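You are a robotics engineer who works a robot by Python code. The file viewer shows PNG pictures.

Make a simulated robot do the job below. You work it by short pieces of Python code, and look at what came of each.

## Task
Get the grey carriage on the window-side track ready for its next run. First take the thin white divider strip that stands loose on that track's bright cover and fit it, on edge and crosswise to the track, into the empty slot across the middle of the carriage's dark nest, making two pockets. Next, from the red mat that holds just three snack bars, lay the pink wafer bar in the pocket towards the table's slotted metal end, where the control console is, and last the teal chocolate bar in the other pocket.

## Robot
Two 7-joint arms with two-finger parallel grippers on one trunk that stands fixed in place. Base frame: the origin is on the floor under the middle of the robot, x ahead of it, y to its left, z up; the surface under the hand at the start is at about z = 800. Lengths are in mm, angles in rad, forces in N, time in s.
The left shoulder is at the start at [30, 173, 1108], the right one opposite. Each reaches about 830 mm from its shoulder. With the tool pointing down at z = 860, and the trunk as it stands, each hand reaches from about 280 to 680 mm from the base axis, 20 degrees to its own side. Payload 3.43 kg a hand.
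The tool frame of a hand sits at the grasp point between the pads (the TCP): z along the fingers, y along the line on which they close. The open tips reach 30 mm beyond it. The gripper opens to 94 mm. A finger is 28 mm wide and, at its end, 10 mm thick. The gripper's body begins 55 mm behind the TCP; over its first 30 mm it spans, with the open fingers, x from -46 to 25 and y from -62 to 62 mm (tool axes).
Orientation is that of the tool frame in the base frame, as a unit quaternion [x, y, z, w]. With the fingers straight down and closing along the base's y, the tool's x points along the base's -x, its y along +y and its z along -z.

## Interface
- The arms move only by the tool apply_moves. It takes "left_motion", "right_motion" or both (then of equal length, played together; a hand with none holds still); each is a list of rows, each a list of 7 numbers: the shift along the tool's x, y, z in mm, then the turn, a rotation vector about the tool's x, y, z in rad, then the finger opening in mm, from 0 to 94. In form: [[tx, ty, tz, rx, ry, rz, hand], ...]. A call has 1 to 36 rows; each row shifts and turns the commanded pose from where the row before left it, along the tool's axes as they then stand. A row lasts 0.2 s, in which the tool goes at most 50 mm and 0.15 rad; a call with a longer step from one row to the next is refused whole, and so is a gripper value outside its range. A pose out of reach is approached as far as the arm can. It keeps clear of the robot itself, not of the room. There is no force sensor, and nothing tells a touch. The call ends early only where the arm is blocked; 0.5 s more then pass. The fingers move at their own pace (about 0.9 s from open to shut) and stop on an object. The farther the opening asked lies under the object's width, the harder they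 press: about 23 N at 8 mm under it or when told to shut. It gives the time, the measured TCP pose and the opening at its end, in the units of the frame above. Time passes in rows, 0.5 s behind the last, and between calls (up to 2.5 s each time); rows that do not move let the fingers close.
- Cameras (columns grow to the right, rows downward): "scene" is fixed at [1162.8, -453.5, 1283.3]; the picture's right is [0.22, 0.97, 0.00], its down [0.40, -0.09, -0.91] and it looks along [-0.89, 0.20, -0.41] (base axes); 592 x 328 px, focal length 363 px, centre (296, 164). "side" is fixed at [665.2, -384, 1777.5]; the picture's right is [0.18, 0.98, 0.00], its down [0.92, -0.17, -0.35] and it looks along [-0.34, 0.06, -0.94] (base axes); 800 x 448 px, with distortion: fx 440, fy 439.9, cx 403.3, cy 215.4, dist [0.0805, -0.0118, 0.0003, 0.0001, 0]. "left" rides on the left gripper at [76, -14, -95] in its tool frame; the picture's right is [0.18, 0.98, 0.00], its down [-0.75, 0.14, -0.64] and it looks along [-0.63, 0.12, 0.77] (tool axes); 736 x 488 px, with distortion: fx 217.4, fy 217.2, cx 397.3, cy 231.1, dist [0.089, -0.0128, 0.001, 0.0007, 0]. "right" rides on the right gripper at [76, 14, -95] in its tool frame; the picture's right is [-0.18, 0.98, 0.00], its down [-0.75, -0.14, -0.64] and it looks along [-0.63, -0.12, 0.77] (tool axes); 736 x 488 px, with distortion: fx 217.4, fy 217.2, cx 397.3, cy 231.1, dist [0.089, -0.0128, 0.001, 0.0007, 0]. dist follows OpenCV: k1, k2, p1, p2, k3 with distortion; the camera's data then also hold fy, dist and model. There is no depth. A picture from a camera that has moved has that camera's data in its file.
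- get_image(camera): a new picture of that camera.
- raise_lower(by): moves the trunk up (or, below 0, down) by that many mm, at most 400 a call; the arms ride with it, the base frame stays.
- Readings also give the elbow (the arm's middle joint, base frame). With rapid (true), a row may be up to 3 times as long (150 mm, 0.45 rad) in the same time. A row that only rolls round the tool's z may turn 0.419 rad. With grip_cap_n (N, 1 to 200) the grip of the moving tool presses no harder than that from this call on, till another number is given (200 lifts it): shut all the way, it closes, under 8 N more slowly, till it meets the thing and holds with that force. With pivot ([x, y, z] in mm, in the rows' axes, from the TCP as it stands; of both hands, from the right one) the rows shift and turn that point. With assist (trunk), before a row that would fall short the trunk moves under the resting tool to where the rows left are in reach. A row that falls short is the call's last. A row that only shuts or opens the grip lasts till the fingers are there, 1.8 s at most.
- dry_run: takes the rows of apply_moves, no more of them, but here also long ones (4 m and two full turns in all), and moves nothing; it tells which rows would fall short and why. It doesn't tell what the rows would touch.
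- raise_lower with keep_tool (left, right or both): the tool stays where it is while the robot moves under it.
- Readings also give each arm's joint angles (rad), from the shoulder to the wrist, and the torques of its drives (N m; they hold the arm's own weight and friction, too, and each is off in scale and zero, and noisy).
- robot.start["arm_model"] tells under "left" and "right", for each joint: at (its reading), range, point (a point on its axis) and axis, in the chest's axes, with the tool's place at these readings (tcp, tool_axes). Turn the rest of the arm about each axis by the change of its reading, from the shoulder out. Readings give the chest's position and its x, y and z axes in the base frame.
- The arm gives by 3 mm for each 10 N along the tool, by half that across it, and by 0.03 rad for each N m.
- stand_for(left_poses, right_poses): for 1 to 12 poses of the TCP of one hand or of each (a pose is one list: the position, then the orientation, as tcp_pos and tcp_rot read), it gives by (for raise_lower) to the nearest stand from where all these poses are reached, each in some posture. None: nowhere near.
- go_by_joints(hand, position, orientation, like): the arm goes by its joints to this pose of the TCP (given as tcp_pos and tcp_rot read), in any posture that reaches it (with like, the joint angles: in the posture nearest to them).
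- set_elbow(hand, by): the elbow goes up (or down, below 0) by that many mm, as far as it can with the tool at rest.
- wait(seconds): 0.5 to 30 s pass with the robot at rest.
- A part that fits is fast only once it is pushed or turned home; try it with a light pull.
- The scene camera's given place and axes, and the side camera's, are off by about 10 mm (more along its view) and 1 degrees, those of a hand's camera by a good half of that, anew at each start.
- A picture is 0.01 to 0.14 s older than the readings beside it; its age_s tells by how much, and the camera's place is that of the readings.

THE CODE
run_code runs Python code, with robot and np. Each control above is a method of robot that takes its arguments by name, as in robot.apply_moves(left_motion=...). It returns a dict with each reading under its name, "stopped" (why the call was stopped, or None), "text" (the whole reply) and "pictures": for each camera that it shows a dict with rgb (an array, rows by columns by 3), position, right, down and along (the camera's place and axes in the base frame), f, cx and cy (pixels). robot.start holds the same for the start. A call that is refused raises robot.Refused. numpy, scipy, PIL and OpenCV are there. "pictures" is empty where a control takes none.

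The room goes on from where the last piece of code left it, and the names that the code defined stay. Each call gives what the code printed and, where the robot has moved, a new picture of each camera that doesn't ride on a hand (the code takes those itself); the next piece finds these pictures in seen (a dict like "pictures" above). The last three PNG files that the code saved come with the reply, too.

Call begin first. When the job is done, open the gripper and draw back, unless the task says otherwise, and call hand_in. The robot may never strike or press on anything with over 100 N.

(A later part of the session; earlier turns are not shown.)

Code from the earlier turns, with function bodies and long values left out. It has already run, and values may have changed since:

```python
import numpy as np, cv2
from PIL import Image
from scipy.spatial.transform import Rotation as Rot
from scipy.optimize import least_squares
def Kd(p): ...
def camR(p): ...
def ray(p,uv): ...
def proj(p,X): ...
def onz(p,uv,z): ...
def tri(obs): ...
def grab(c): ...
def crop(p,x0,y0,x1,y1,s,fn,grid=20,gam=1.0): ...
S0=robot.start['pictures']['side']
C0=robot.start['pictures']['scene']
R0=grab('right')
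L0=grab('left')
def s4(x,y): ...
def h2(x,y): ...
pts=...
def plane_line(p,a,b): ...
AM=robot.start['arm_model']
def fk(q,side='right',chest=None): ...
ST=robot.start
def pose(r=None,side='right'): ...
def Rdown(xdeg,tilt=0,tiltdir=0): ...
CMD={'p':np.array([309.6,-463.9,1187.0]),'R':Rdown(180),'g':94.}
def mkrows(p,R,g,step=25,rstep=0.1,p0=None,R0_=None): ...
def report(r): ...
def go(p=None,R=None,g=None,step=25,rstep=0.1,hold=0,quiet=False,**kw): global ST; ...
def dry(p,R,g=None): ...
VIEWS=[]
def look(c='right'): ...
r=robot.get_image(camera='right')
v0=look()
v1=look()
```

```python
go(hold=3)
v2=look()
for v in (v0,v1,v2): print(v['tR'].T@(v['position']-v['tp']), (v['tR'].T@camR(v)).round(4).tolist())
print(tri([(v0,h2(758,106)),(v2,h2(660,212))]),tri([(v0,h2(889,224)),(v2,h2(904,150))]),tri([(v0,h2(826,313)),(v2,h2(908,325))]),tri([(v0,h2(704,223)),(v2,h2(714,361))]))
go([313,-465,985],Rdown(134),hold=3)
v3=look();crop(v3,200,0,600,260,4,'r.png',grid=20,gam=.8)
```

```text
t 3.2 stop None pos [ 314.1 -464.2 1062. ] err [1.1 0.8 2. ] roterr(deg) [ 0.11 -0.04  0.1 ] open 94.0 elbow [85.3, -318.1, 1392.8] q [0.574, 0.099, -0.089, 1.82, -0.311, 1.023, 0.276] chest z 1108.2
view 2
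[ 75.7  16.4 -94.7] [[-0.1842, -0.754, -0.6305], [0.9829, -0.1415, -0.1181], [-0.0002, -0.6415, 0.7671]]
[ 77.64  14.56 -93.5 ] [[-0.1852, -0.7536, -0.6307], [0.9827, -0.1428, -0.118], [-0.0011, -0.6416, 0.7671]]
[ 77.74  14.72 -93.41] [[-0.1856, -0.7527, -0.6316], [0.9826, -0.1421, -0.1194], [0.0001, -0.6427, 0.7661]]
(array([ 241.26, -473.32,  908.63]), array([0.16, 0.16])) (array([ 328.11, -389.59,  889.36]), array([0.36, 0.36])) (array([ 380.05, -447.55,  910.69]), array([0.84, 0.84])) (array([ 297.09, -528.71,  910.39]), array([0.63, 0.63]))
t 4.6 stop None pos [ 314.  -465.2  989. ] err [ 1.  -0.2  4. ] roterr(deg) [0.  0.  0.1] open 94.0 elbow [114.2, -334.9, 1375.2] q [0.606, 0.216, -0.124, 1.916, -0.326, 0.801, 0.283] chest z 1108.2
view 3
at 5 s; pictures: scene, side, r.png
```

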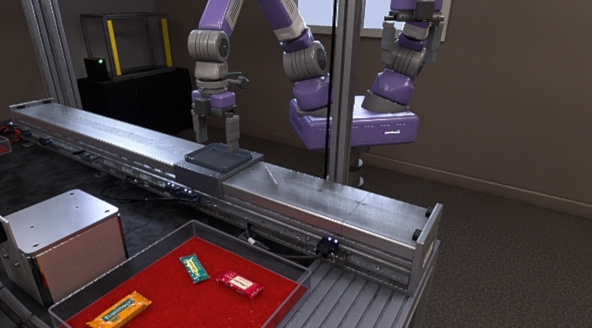

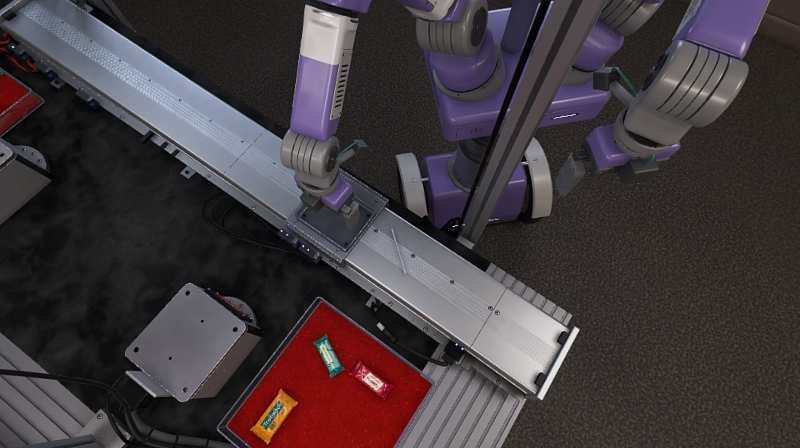

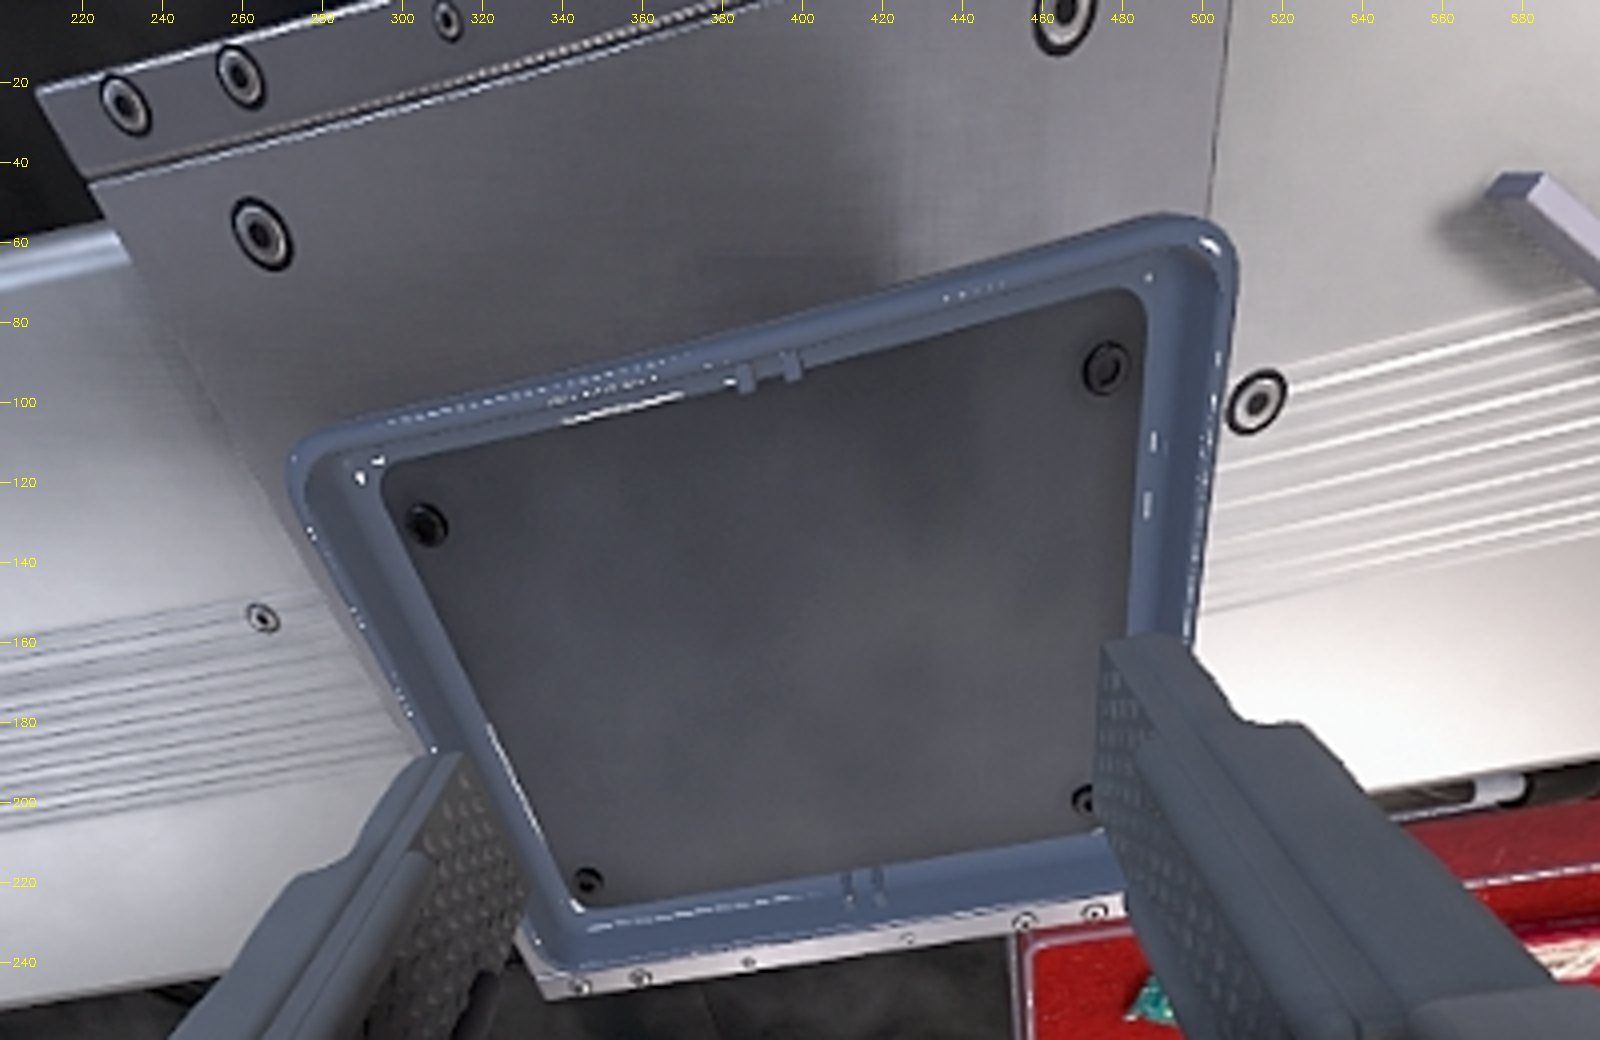

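```python
def look(c='right'):
    r=robot.get_image(camera=c);p=dict(r['pictures'][c])
    if c=='right':
        p['tp'],p['tR']=pose(ST);p['g']=ST['right_opening'];p['cp']=CMD['p'].copy();p['cR']=CMD['R'].copy();p['q']=ST['right_joint angles'];p['chest']=ST['chest position'];VIEWS.append(p);print('view',len(VIEWS)-1)
    return p
for v,cp,a,q in [(v0,[309.6,-463.9,1187.0],180,robot.start['right_joint angles']),(v1,[313,-465,1060],134,[0.574, 0.101, -0.089, 1.82, -0.311, 1.023, 0.279]),(v2,[313,-465,1060],134,[0.574, 0.099, -0.089, 1.82, -0.311, 1.023, 0.276]),(v3,[313,-465,985],134,ST['right_joint angles'])]:
    v['cp']=np.array(cp,float);v['cR']=Rdown(a);v['q']=q;v['chest']=ST['chest position']
NC=np.array([313,-461,0.])
def dirv(a): return np.array([np.cos(np.radians(a)),np.sin(np.radians(a)),0])
for a,off,z in [(134,-30,985),(180,-20,990),(224,-15,985),(90,-20,990),(44,-15,985)]:
    go(NC+dirv(a)*off+[0,0,z],Rdown(a),hold=2); v=look()
    print('  fk',fk(v['q'])[0]-v['cp'],' cam-derived',v['position']-v['cR']@np.array([76,14,-95])-v['cp'])
ims=[cv2.resize(VIEWS[i]['rgb'][0:300,100:700],None,fx=1.3,fy=1.3) for i in (4,5,6,7,8,3)]
Image.fromarray(np.vstack([np.hstack(ims[0:2]),np.hstack(ims[2:4]),np.hstack(ims[4:6])])).save('m.png')
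```

```text
t 5.4 stop None pos [ 333.9 -483.1  986.7] err [ 0.06 -0.52  1.7 ] roterr(deg) [ 0.11 -0.04  0.1 ] open 94.0 elbow [128.2, -347.0, 1364.0] q [0.614, 0.283, -0.119, 1.799, -0.302, 0.846, 0.255] chest z 1108.2
view 4
  fk [-0.43 -0.08  2.77]  cam-derived [-2.12  1.09  1.  ]
t 7.7 stop None pos [ 335.3 -460.5  990.7] err [2.3 0.5 0.7] roterr(deg) [-0.11 -0.11  0.23] open 94.0 elbow [118.2, -343.6, 1368.7] q [0.67, 0.25, 0.002, 1.862, -0.368, 0.84, -0.45] chest z 1108.2
view 5
  fk [1.39 0.66 0.64]  cam-derived [ 0.3  1.1 -1.3]
t 9.8 stop None pos [ 324.8 -449.6  986.6] err [1.01 0.98 1.6 ] roterr(deg) [ 0.04 -0.11 -0.06] open 94.0 elbow [109.2, -344.9, 1372.5] q [0.75, 0.223, 0.098, 1.929, -0.412, 0.813, -1.168] chest z 1108.2
view 6
  fk [0.72 1.84 1.85]  cam-derived [-1.   2.1  1. ]
t 15.1 stop None pos [ 314.  -481.   991.1] err [1.  0.  1.1] roterr(deg) [-0.16  0.16 -0.16] open 94.0 elbow [121.1, -337.5, 1373.1] q [0.559, 0.236, -0.208, 1.864, -0.283, 0.824, 0.988] chest z 1108.4
view 7
  fk [0.28 1.2  0.74]  cam-derived [ 0.1  2.3 -1. ]
t 17.4 stop None pos [ 302.9 -470.   986.9] err [0.69 1.42 1.9 ] roterr(deg) [ 0.06  0.15 -0.06] open 94.0 elbow [119.0, -327.7, 1378.2] q [0.44, 0.216, -0.346, 1.929, -0.253, 0.778, 1.768] chest z 1108.4
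view 8
  fk [0.68 0.94 1.05]  cam-derived [0.9 2.  1.2]
at 17 s; pictures: scene, side, m.png
```

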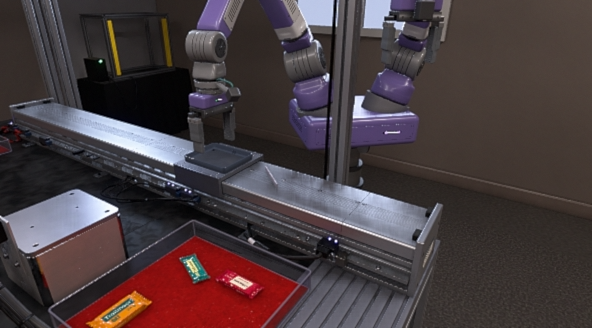

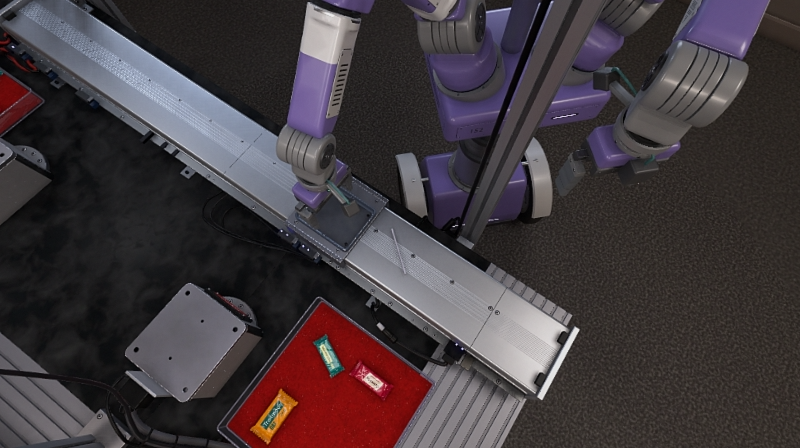

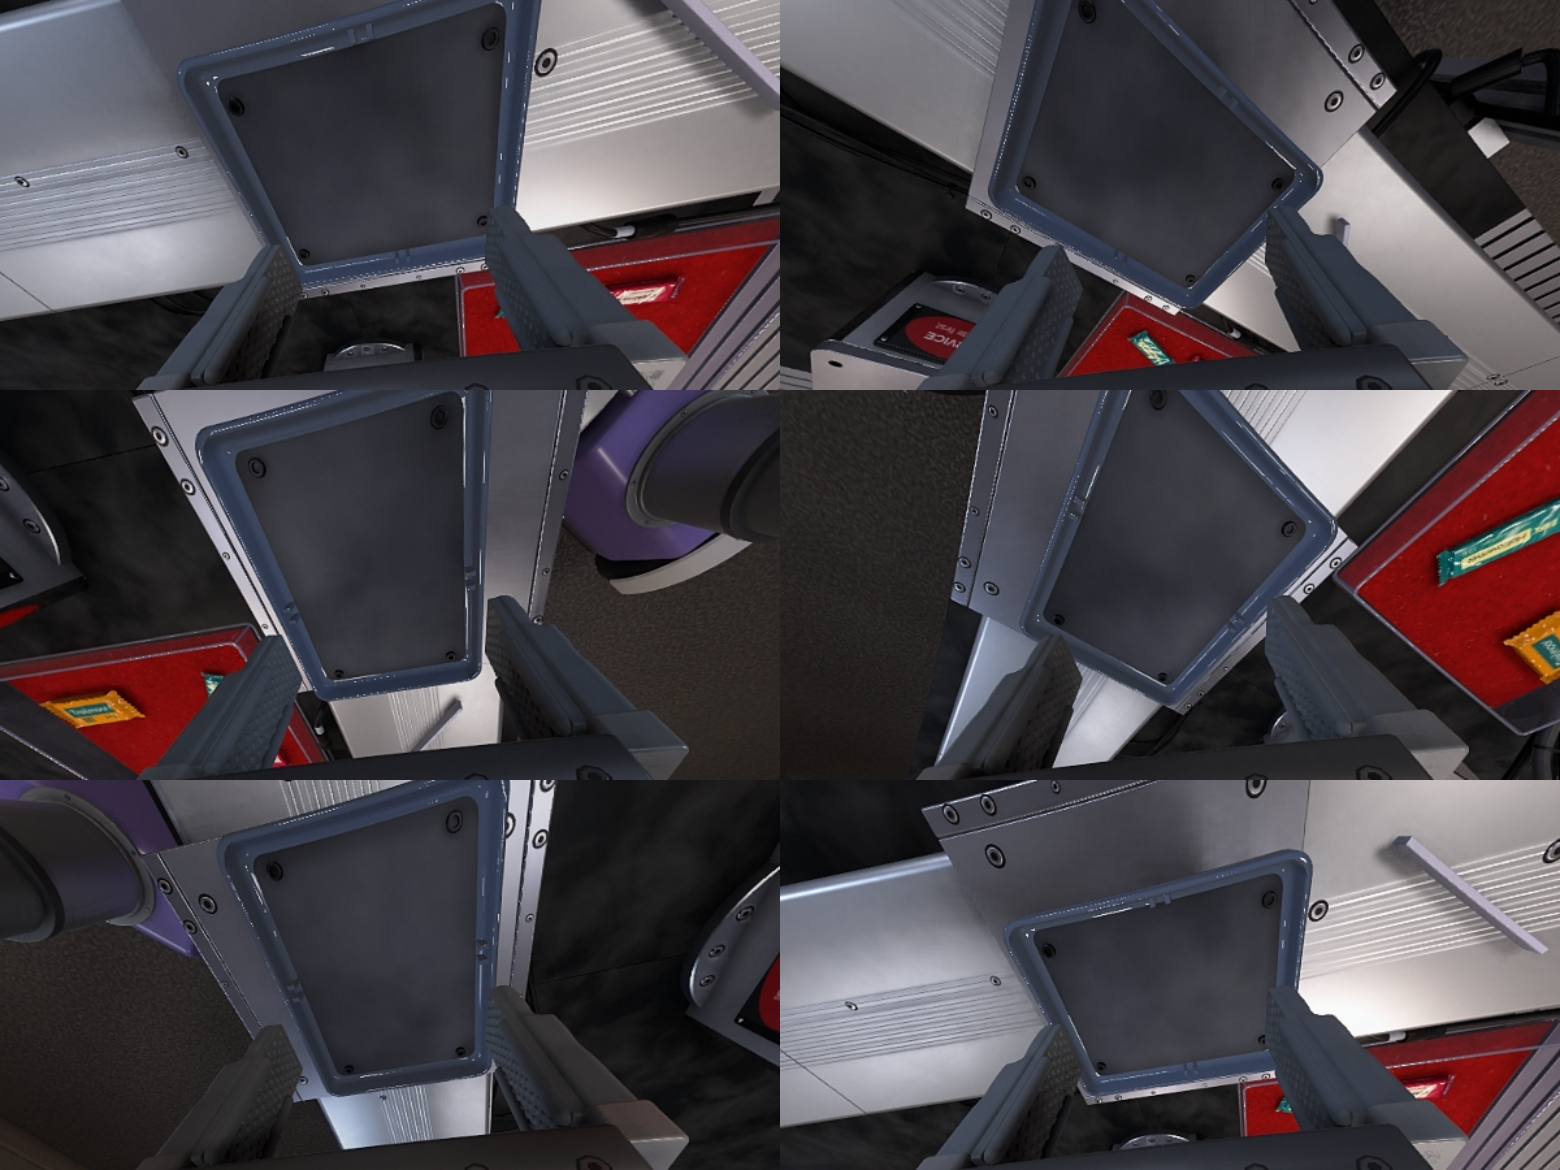

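```python
go(NC+dirv(134)*0+[0,0,1000],Rdown(134),quiet=True)
go(NC+dirv(134)*-35+[0,0,985],Rdown(134,20,-46),hold=2); v=look()   # camera swung low, looking more level
go(NC+dirv(134)*45+[0,0,990],Rdown(134,20,134),hold=2); v=look()
go([370,-400,1000],Rdown(150),hold=2); v=look()
go([410,-345,985],Rdown(185),hold=2); v=look()
ims=[cv2.resize(VIEWS[i]['rgb'][0:300,100:700],None,fx=1.3,fy=1.3) for i in (9,10,11,12)]
Image.fromarray(np.vstack([np.hstack(ims[0:2]),np.hstack(ims[2:4])])).save('m.png')
crop(v,200,0,600,260,4,'r.png',grid=20,gam=1)
```

```text
t 22.3 stop None pos [ 338.4 -485.6  985.8] err [1.09 0.58 0.8 ] roterr(deg) [-0.02 -0.02 -0.05] open 94.0 elbow [102.4, -323.5, 1385.8] q [0.492, 0.162, -0.239, 2.082, -0.649, 0.377, 0.588] chest z 1108.4
view 9
t 24.3 stop None pos [ 281.9 -428.   991.5] err [0.16 0.63 1.5 ] roterr(deg) [-0.27 -0.37 -0.01] open 94.0 elbow [130.5, -345.3, 1365.5] q [0.6, 0.288, -0.138, 1.829, -0.209, 1.148, 0.208] chest z 1108.4
view 10
t 26.1 stop None pos [ 372.6 -399.5 1000. ] err [2.6 0.5 0. ] roterr(deg) [ 0.25  0.05 -0.02] open 94.0 elbow [138.4, -324.1, 1375.7] q [0.431, 0.265, -0.065, 1.888, -0.386, 0.857, 0.271] chest z 1108.4
view 11
t 27.9 stop None pos [ 411.3 -344.3  982.8] err [ 1.3  0.7 -2.2] roterr(deg) [-0.11 -0.    0.04] open 94.0 elbow [162.0, -329.0, 1361.4] q [0.421, 0.36, 0.103, 1.874, -0.497, 0.855, -0.094] chest z 1108.5
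view 12
at 28 s; pictures: scene, side, m.png, r.png
```

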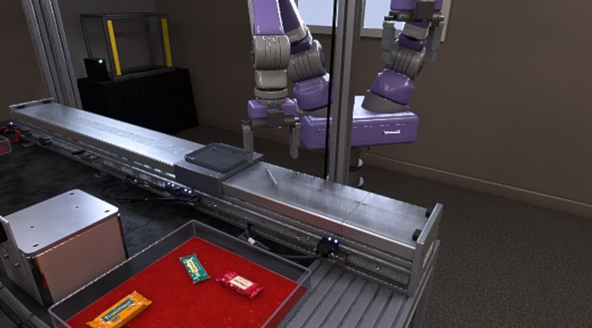

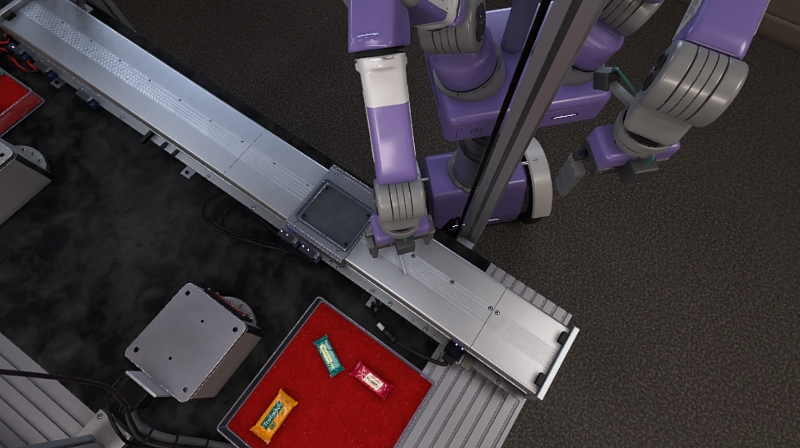

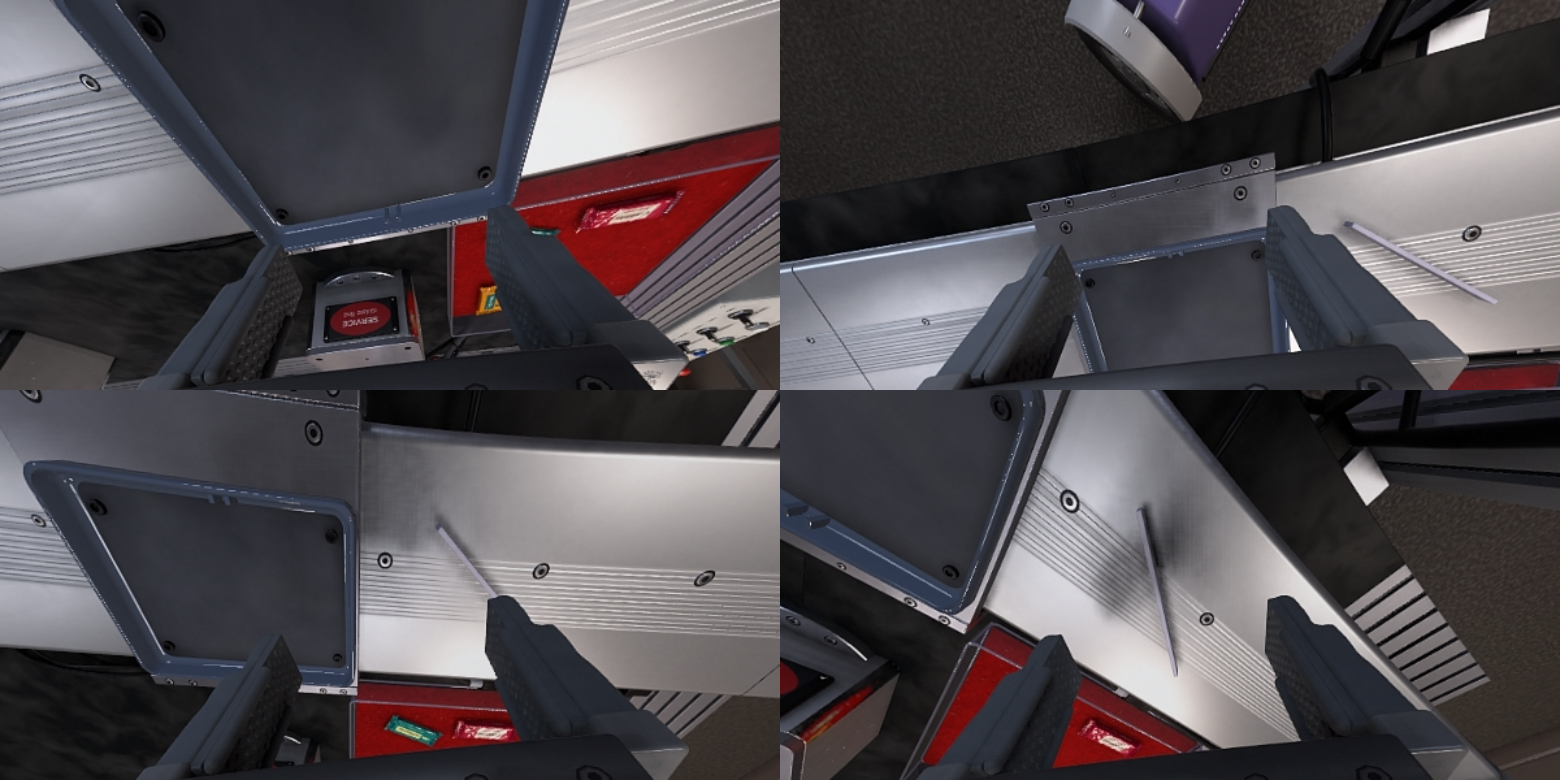

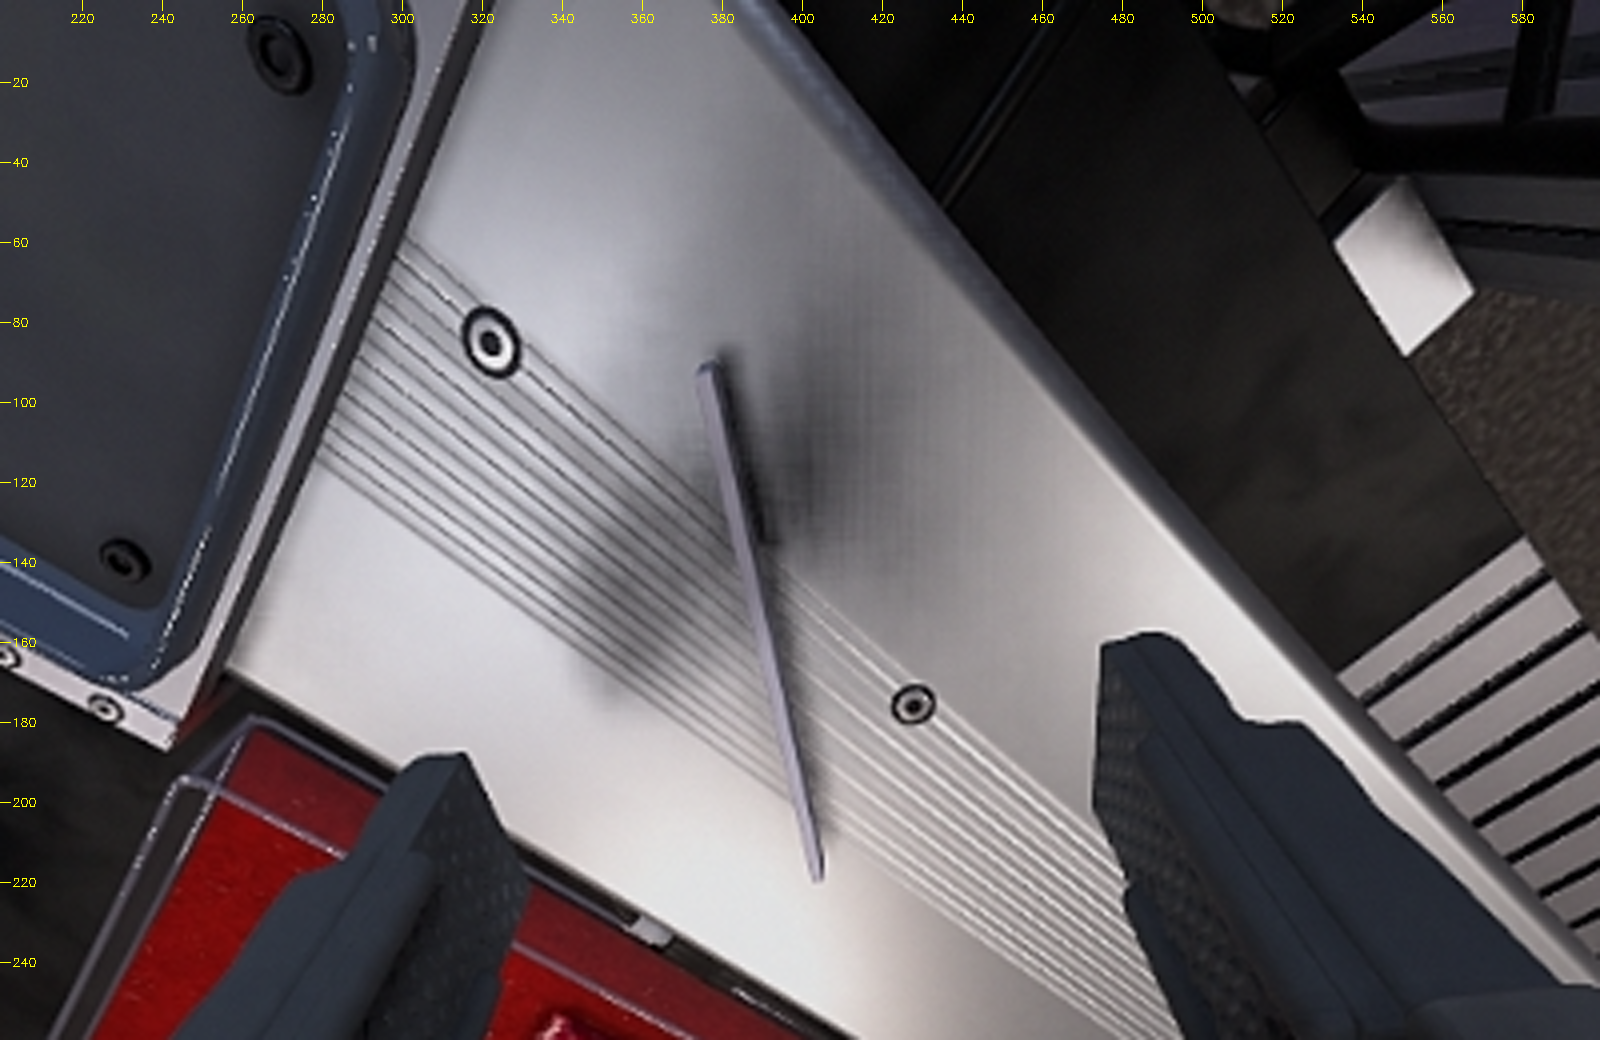

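```python
def c4(x,y): return (200+(x+.5)/4-.5,(y+.5)/4-.5)
def m13(x,y): return (100+(x%780+.5)/1.3-.5,(y%390+.5)/1.3-.5)
OBS={
3:{k:c4(*v) for k,v in dict(n1=(425,525),n2=(1106,367),n4=(587,881),B1=(262,234),c1=(1256,402),c0=(262,618),s1=(125,104),s2=(241,76),s3=(449,20),t1=(580,988),t2=(640,977),t4=(1025,921),t5=(1094,913)).items()},
2:{k:h2(*v) for k,v in dict(n1=(660,212),n2=(904,150),n3=(908,325),n4=(714,361),B1=(609,104),B2=(883,25),c1=(963,166),c2=(1211,97),c0=(594,254),cm=(427,286),s1=(569,61),s2=(607,50),s3=(677,31),t4=(886,382),t5=(914,377)).items()},
0:{k:h2(*v) for k,v in dict(n1=(758,106),n2=(889,224),n3=(826,313),n4=(704,223),B1=(784,23),B2=(920,162),c1=(900,260),c0=(683,71),s4=(930,131),s5=(946,150)).items()},
12:{k:c4(*v) for k,v in dict(n2=(280,55),n3=(124,562),c1=(491,343),c2=(913,705),t5=(105,708)).items()},
4:{k:m13(*v) for k,v in dict(n1=(236,106),n2=(490,39),n3=(483,220),n4=(305,254),c1=(545,62),c0=(181,152),cm=(22,182)).items()},
5:{k:m13(*v) for k,v in dict(n1=(1088,11),n2=(1277,184),n3=(1190,279),n4=(1029,183),B2=(1333,101),s4=(1356,53),s5=(1378,80),t1=(986,214),t2=(1015,229)).items()},
6:{k:m13(*v) for k,v in dict(n1=(439,417),n4=(257,467),n2=(451,656),n3=(338,674),t1=(160,436),t2=(187,486)).items()},
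7:{k:m13(*v) for k,v in dict(n2=(1157,398),n3=(1289,528),n4=(1163,649),n1=(1058,620),B1=(991,588),s1=(959,588),s2=(965,562)).items()},
8:{k:m13(*v) for k,v in dict(n2=(275,870),n3=(454,821),n4=(461,1051),n1=(348,1070),B2=(207,903),s5=(165,886),s4=(188,926)).items()},
9:{k:m13(*v) for k,v in dict(n1=(151,25),n3=(485,173),n4=(282,215),c0=(89,82)).items()},
10:{k:m13(*v) for k,v in dict(n1=(1090,283),n2=(1257,255),B1=(1066,227),B2=(1240,193),c2=(1471,233),c0=(925,322),s4=(1226,169),s5=(1255,163)).items()},
11:{k:m13(*v) for k,v in dict(n1=(97,507),n2=(332,536),n3=(337,658),n4=(169,647),B2=(313,432),c1=(385,560),c2=(541,571),c0=(38,520)).items()},
}
MR0=Rot.from_matrix(np.mean([v['tR'].T@camR(v) for v in VIEWS],0)).as_matrix(); Mp0=np.array([76,14,-95.])
print('mount mean',np.mean([v['tR'].T@(v['position']-v['tp']) for v in VIEWS],0),np.std([v['tR'].T@(v['position']-v['tp']) for v in VIEWS],0))
def toolmeas(v):
    Rc=Rot.from_matrix(camR(v)).as_matrix()@MR0.T
    R=Rot.from_matrix([Rc,v['tR']]).mean().as_matrix()
    return (v['position']-R@Mp0+v['tp']+fk(v['q'],chest=v['chest'])[0])/3,R
def withpose(v,pos,R):
    w=dict(v);w['position']=np.array(pos);w['right'],w['down'],w['along']=R.T;return w
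def fproj(pos,R,X,v):
    Xc=(np.atleast_2d(X)-pos)@R;x=Xc[:,0]/Xc[:,2];y=Xc[:,1]/Xc[:,2];r2=x*x+y*y;k1,k2,p1,p2,k3=v['dist'];s=1+k1*r2+k2*r2*r2
    return np.stack([v['f']*(x*s+2*p1*x*y+p2*(r2+2*x*x))+v['cx'],v['fy']*(y*s+p1*(r2+2*y*y)+2*p2*x*y)+v['cy']],1)
def BA(OBS,sig=0.3,P0=None):
    names=sorted({k for o in OBS.values() for k in o if sum(k in oo for oo in OBS.values())>1}); vs=sorted(OBS)
    X0=np.array([P0[n] if P0 and n in P0 else tri([(VIEWS[i],OBS[i][n]) for i in vs if n in OBS[i]])[0] for n in names])
    TM={i:toolmeas(VIEWS[i]) for i in vs}
    def unpack(x):
        Mp=Mp0+x[:3];MR=Rot.from_rotvec(x[3:6]).as_matrix()@MR0;d=x[6:6+6*len(vs)].reshape(-1,6);X=x[6+6*len(vs):].reshape(-1,3)
        cams={}
        for j,i in enumerate(vs):
            R=Rot.from_rotvec(d[j,3:]).as_matrix()@TM[i][1];cams[i]=(TM[i][0]+d[j,:3]+R@Mp,R@MR)
        return Mp,MR,d,X,cams
    def res(x,raw=False):
        Mp,MR,d,X,cams=unpack(x);r=[]
        for i in vs:
            ks=[k for k in OBS[i] if k in names]
            e=fproj(*cams[i],X[[names.index(k) for k in ks]],VIEWS[i])-np.array([OBS[i][k] for k in ks])
            if raw: print(i,dict(zip(ks,np.linalg.norm(e,axis=1).round(2).tolist())))
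            r.append(e.ravel()/sig)
        r+=[(d[:,:3]/.7).ravel(),(d[:,3:]/.002).ravel(),x[:3]/6,x[3:6]/.012]
        return np.concatenate(r)
    s=least_squares(res,np.r_[np.zeros(6+6*len(vs)),X0.ravel()],loss='soft_l1',f_scale=2,x_scale='jac')
    res(s.x,True);Mp,MR,d,X,cams=unpack(s.x)
    cov=np.linalg.inv(s.jac.T@s.jac);sd=np.sqrt(np.diag(cov))
    print('mount',Mp,np.degrees(s.x[3:6]),'sd',sd[:3],np.degrees(sd[3:6]));print('pose dev',d[:,:3].std(0),np.degrees(d[:,3:].std(0)))
    return Mp,MR,dict(zip(names,X)),cams
Mp,MR,PT,CAM=BA(OBS,.4)
for k,x in PT.items(): print(k,x)
```

```text
mount mean [ 77.3   14.61 -94.05] [0.99 1.01 1.06]
0 {'n1': 0.56, 'n2': 0.13, 'n3': 0.82, 'n4': 0.71, 'B1': 0.23, 'B2': 0.36, 'c1': 0.42, 'c0': 0.23, 's4': 0.22, 's5': 0.52}
2 {'n1': 0.36, 'n2': 0.4, 'n3': 0.05, 'n4': 0.85, 'B1': 0.26, 'B2': 0.12, 'c1': 0.22, 'c2': 0.18, 'c0': 0.44, 'cm': 0.08, 's1': 0.24, 's2': 0.16, 's3': 0.26, 't4': 0.17, 't5': 0.4}
3 {'n1': 0.4, 'n2': 0.28, 'n4': 0.37, 'B1': 0.52, 'c1': 0.11, 'c0': 0.3, 's1': 0.32, 's2': 0.17, 's3': 0.17, 't1': 0.11, 't2': 0.31, 't4': 0.13, 't5': 0.21}
4 {'n1': 0.07, 'n2': 0.38, 'n3': 0.78, 'n4': 0.31, 'c1': 0.18, 'c0': 0.17, 'cm': 0.05}
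5 {'n1': 0.45, 'n2': 0.32, 'n3': 0.15, 'n4': 0.17, 'B2': 0.27, 's4': 0.33, 's5': 0.73, 't1': 0.11, 't2': 0.08}
6 {'n1': 0.14, 'n4': 0.47, 'n2': 0.42, 'n3': 0.65, 't1': 0.03, 't2': 0.2}
7 {'n2': 0.53, 'n3': 0.5, 'n4': 21.05, 'n1': 0.22, 'B1': 0.28, 's1': 0.42, 's2': 0.27}
8 {'n2': 0.06, 'n3': 0.27, 'n4': 0.68, 'n1': 0.45, 'B2': 0.48, 's5': 0.63, 's4': 0.44}
9 {'n1': 0.1, 'n3': 0.09, 'n4': 0.73, 'c0': 0.2}
10 {'n1': 0.72, 'n2': 0.14, 'B1': 0.45, 'B2': 0.14, 'c2': 0.17, 'c0': 90.8, 's4': 0.12, 's5': 0.36}
11 {'n1': 0.25, 'n2': 0.22, 'n3': 0.48, 'n4': 0.96, 'B2': 0.34, 'c1': 0.14, 'c2': 0.28, 'c0': 0.41}
12 {'n2': 0.04, 'n3': 0.26, 'c1': 0.08, 'c2': 0.22, 't5': 0.26}
mount [ 69.96  13.79 -92.82] [ 0.2   0.06 -0.33] sd [0.58 0.52 1.49] [0.13 0.16 0.22]
pose dev [0.36 0.27 0.4 ] [0.06 0.04 0.07]
B1 [ 217.28 -452.94  918.71]
B2 [ 294.59 -375.27  919.22]
c0 [ 224.78 -518.16  906.32]
c1 [ 355.86 -386.7   905.8 ]
c2 [ 423.49 -318.72  906.12]
cm [ 158.83 -584.68  905.66]
n1 [ 248.15 -474.94  923.61]
n2 [ 325.57 -397.46  922.87]
n3 [ 379.43 -450.95  923.02]
n4 [ 302.02 -528.84  922.76]
s1 [ 201.67 -449.38  920.73]
s2 [ 212.26 -438.36  918.93]
s3 [ 231.45 -418.8   916.31]
s4 [ 279.82 -370.11  919.95]
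s5 [ 290.95 -359.23  920.18]
t1 [ 315.23 -562.88  920.33]
t2 [ 326.97 -552.71  918.7 ]
t4 [ 396.1  -485.58  916.64]
t5 [ 406.05 -473.42  918.84]
at 28 s; pictures: none, as the robot has not moved
```

```python
from scipy.ndimage import map_coordinates
from scipy.optimize import minimize
def gray(v):
    if 'gr' not in v: v['gr']=v['rgb'].astype(np.float32).mean(2)
    return v['gr']
def ortho(v,cam,c,ex,ey,hw,hh,res,col=True):
    a=np.arange(-hw,hw+1e-6,res);b=np.arange(-hh,hh+1e-6,res);A,B=np.meshgrid(a,b)
    X=np.array(c)+A[...,None]*ex+B[...,None]*ey
    uv=fproj(*cam,X.reshape(-1,3),v).reshape(*A.shape,2).astype(np.float32)
    return cv2.remap(v['rgb'] if col else gray(v),uv[...,0],uv[...,1],cv2.INTER_CUBIC)
def handmask(g):
    m=np.zeros((488,736),np.uint8)
    cv2.fillPoly(m,[np.array([(0,488),(140,385),(185,310),(265,215),(298,183),(320,183),(338,220),(325,285),(480,272),(468,200),(470,155),(498,152),(515,174),(530,176),(590,240),(640,270),(660,360),(736,440),(736,488)])],1)
    if g<90: cv2.fillPoly(m,[np.array([(298,183),(470,155),(480,290),(325,290)])],1)
    return m
RAD={'n':4.6,'B':5.4,'c':4.6,'s':3.8,'t':3.8}
def refine(v,cam,X,rad,rng=1.5):
    rr=np.arange(.4,rad,.3);th=np.linspace(0,2*np.pi,36,endpoint=False)
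    D=np.stack([np.outer(rr,np.cos(th)),np.outer(rr,np.sin(th)),np.zeros((len(rr),36))],-1)
    G=gray(v)
    def cost(d):
        uv=fproj(*cam,(X+[d[0],d[1],0]+D).reshape(-1,3),v)
        I=map_coordinates(G,[uv[:,1],uv[:,0]],order=1,mode='nearest').reshape(len(rr),36)
        I=I-(I@np.cos(th)).mean()/18*np.cos(th)-(I@np.sin(th)).mean()/18*np.sin(th)*1
        return I.var(1).mean()/(I.var()+1e-6)
    g=np.arange(-rng,rng+.01,.5);best=min(((cost((a,b)),a,b) for a in g for b in g))
    s=minimize(cost,best[1:],method='Nelder-Mead',options=dict(xatol=.01,fatol=1e-4,initial_simplex=np.array(best[1:])+np.array([[0,0],[.3,0],[0,.3]])))
    return fproj(*cam,X+[s.x[0],s.x[1],0],v)[0],s.fun,s.x
def detect(v,cam,PT,rng=1.5,mask=None,thr=.6):
    m=handmask(v['g']) if mask is None else mask;o={}
    for k,X in PT.items():
        if ((X-cam[0])@cam[1])[2]<40: continue
        ring=fproj(*cam,X+RAD[k[0]]*np.array([[1,0,0],[-1,0,0],[0,1,0],[0,-1,0],[.7,.7,0],[-.7,.7,0],[.7,-.7,0],[-.7,-.7,0]]),v)
        if ring.min()<1 or ring[:,0].max()>734 or ring[:,1].max()>486: continue
        if m[ring[:,1].astype(int),ring[:,0].astype(int)].any(): continue
        uv,f,d=refine(v,cam,X,RAD[k[0]],rng)
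        if f<thr and np.abs(d).max()<rng+.6: o[k]=tuple(uv)
    return o
del OBS[7]['n4'];OBS[10]['cm']=OBS[10].pop('c0')
Mp,MR,PT,CAM=BA(OBS,.3,PT)
OB2={i:detect(VIEWS[i],CAM[i],PT,1.0) for i in CAM}
Mp,MR,PT,CAM=BA(OB2,.2,PT)
for k,x in PT.items(): print(k,x)
```

```text
0 {'n1': 0.51, 'n2': 0.13, 'n3': 0.83, 'n4': 0.72, 'B1': 0.21, 'B2': 0.35, 'c1': 0.4, 'c0': 0.27, 's4': 0.22, 's5': 0.52}
2 {'n1': 0.34, 'n2': 0.4, 'n3': 0.02, 'n4': 0.88, 'B1': 0.23, 'B2': 0.06, 'c1': 0.22, 'c2': 0.1, 'c0': 0.25, 'cm': 0.11, 's1': 0.24, 's2': 0.16, 's3': 0.24, 't4': 0.19, 't5': 0.39}
3 {'n1': 0.37, 'n2': 0.3, 'n4': 0.37, 'B1': 0.43, 'c1': 0.1, 'c0': 0.17, 's1': 0.28, 's2': 0.2, 's3': 0.16, 't1': 0.09, 't2': 0.34, 't4': 0.14, 't5': 0.19}
4 {'n1': 0.13, 'n2': 0.39, 'n3': 0.72, 'n4': 0.35, 'c1': 0.13, 'c0': 0.33, 'cm': 0.04}
5 {'n1': 0.44, 'n2': 0.32, 'n3': 0.18, 'n4': 0.17, 'B2': 0.23, 's4': 0.29, 's5': 0.76, 't1': 0.12, 't2': 0.08}
6 {'n1': 0.13, 'n4': 0.47, 'n2': 0.36, 'n3': 0.7, 't1': 0.03, 't2': 0.21}
7 {'n2': 0.47, 'n3': 0.43, 'n1': 0.05, 'B1': 0.4, 's1': 0.39, 's2': 0.29}
8 {'n2': 0.09, 'n3': 0.24, 'n4': 0.71, 'n1': 0.48, 'B2': 0.44, 's5': 0.63, 's4': 0.43}
9 {'n1': 0.13, 'n3': 0.09, 'n4': 0.51, 'c0': 0.07}
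10 {'n1': 0.24, 'n2': 0.13, 'B1': 0.11, 'B2': 0.22, 'c2': 0.17, 's4': 0.17, 's5': 0.34, 'cm': 0.15}
11 {'n1': 0.23, 'n2': 0.23, 'n3': 0.51, 'n4': 0.86, 'B2': 0.28, 'c1': 0.16, 'c2': 0.24, 'c0': 0.28}
12 {'n2': 0.06, 'n3': 0.3, 'c1': 0.07, 'c2': 0.18, 't5': 0.23}
mount [ 69.96  13.98 -92.72] [ 0.24  0.06 -0.23] sd [0.53 0.48 1.48] [0.11 0.14 0.21]
pose dev [0.39 0.25 0.4 ] [0.05 0.05 0.08]
0 {'B1': 0.32, 'B2': 0.06, 'c0': 0.39, 'c1': 0.16, 'n1': 0.3, 'n2': 0.14, 'n3': 0.32, 'n4': 0.13, 's3': 0.08, 's4': 0.1, 's5': 0.16, 't1': 1.08, 't5': 0.08}
2 {'B1': 0.14, 'B2': 0.21, 'c0': 0.05, 'c1': 0.18, 'c2': 0.15, 'cm': 0.31, 'n1': 0.05, 'n2': 0.48, 'n3': 0.26, 'n4': 0.26, 's1': 0.08, 's2': 0.13, 't2': 1.36, 't4': 0.5}
3 {'B1': 0.04, 'c0': 0.35, 'c1': 0.1, 'c2': 0.09, 'cm': 0.22, 'n1': 0.27, 'n2': 0.63, 's1': 0.06, 's2': 0.03, 't1': 1.31, 't2': 2.03, 't4': 0.34}
4 {'c0': 0.34, 'c1': 0.08, 'cm': 0.06, 'n1': 0.45, 'n2': 1.09, 'n4': 0.18, 't2': 0.75, 't4': 0.63}
5 {'B2': 0.16, 'n2': 1.25, 'n3': 0.18, 'n4': 0.26, 's4': 0.09, 's5': 0.07, 't1': 0.09, 't2': 0.29}
6 {'n1': 0.2, 'n2': 0.76, 'n3': 0.57, 'n4': 0.26, 't1': 0.22, 't2': 0.16}
7 {'B1': 0.22, 'n1': 2.02, 'n3': 0.51, 'n4': 0.36, 's1': 0.09, 's2': 0.08, 't1': 0.3, 't2': 0.73, 't4': 0.57, 't5': 0.03}
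8 {'B2': 0.15, 'c0': 0.42, 'n2': 0.26, 'n3': 0.63, 'n4': 0.21, 's4': 0.05, 's5': 0.05, 't4': 1.11}
9 {'c0': 0.1, 'n3': 0.27, 't2': 0.54, 't4': 0.24}
10 {'B1': 0.27, 'B2': 0.07, 'c2': 0.13, 'cm': 0.33, 's1': 0.21, 's2': 0.19, 's3': 0.07, 's4': 0.14, 's5': 0.23}
11 {'B2': 0.08, 'c0': 0.09, 'c1': 0.06, 'c2': 0.2, 'n1': 0.18, 'n2': 0.11, 'n3': 0.24, 'n4': 0.2, 't1': 0.46, 't2': 0.51}
12 {'c1': 0.13, 'c2': 0.17, 'n3': 0.73, 't4': 1.66}
mount [ 70.77  13.89 -93.61] [ 0.22 -0.16 -0.34] sd [0.46 0.48 1.54] [0.11 0.11 0.21]
pose dev [0.31 0.31 0.54] [0.1  0.05 0.16]
B1 [ 217.1  -453.15  918.93]
B2 [ 294.73 -375.27  920.97]
c0 [ 224.74 -518.05  907.12]
c1 [ 355.73 -386.73  908.4 ]
c2 [ 423.51 -319.07  908.2 ]
cm [ 159.6  -582.43  909.24]
n1 [ 247.9  -475.38  923.05]
n2 [ 325.22 -397.32  924.7 ]
n3 [ 378.98 -450.91  923.83]
n4 [ 301.6  -528.86  922.92]
s1 [ 200.6  -449.84  919.08]
s2 [ 212.   -438.43  919.1 ]
s3 [ 232.93 -418.84  921.78]
s4 [ 279.88 -370.39  921.56]
s5 [ 291.12 -359.19  921.71]
t1 [ 315.55 -563.37  921.05]
t2 [ 327.5  -552.93  919.39]
t4 [ 395.2  -484.9   918.59]
t5 [ 406.7  -473.86  918.94]
at 28 s; pictures: none, as the robot has not moved
```

```python
U=PT['n2']-PT['n1']+PT['n3']-PT['n4'];U[2]=0;U/=np.linalg.norm(U);W=np.array([U[1],-U[0],0]);Z=np.array([0,0,1.])
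NCEN=np.mean([PT[k] for k in('n1','n2','n3','n4')],0);print(NCEN,np.degrees(np.arctan2(U[1],U[0])))
for k,x in PT.items(): print(k,np.array([(x-NCEN)@U,(x-NCEN)@W,x[2]]))
rows=[]
for k in ['n1','n2','n3','n4','B2','c1','t2','t4']:
    row=[]
    for i in CAM:
        im=ortho(VIEWS[i],CAM[i],PT[k],U,W,8,8,.125); im=(255*(im/255.)**.6).astype(np.uint8)
        cv2.circle(im,(64,64),1,(255,0,0),-1);cv2.putText(im,f'{k} v{i}',(2,12),0,.4,(255,255,0),1);row.append(im)
    rows.append(np.hstack(row))
Image.fromarray(np.vstack(rows)).save('m.png')
rows=[]
for s in(-1,1):
  for sub in ([3,4,5,6],[7,8,11,12 if s>0 else 2]):
    row=[]
    for i in sub:
        im=ortho(VIEWS[i],CAM[i],NCEN+W*s*46+Z*3,U,W,16,12,.08); im=np.clip((im.astype(float)-30)*2.5,0,255).astype(np.uint8)
        cv2.circle(im,(200,150),2,(255,0,0),-1);cv2.putText(im,f'{s} v{i}',(2,12),0,.4,(255,255,0),1);row.append(im)
    rows.append(np.hstack(row))
Image.fromarray(np.vstack(rows)).save('m2.png')
```

```text
[ 313.42 -463.11  923.62] 45.241040906361285
B1 [-60.75 -75.42 918.93]
B2 [ 49.21 -75.13 920.97]
c0 [-101.45  -24.29  907.12]
c1 [ 84.03 -23.74 908.4 ]
c2 [179.79 -23.26 908.2 ]
cm [-193.03  -25.21  909.24]
n1 [-54.85 -37.89 923.05]
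n2 [ 55.03 -37.95 924.7 ]
n3 [ 54.83  37.95 923.83]
n4 [-55.01  37.89 922.92]
s1 [-70.02 -89.46 919.08]
s2 [-53.89 -89.4  919.1 ]
s3 [-25.23 -88.33 921.78]
s4 [ 42.22 -89.11 921.56]
s5 [ 58.09 -89.01 921.71]
t1 [-69.69  72.1  921.05]
t2 [-53.86  73.23 919.39]
t4 [ 42.11  73.4  918.59]
t5 [ 58.05  73.8  918.94]
at 28 s; pictures: m.png, m2.png
```

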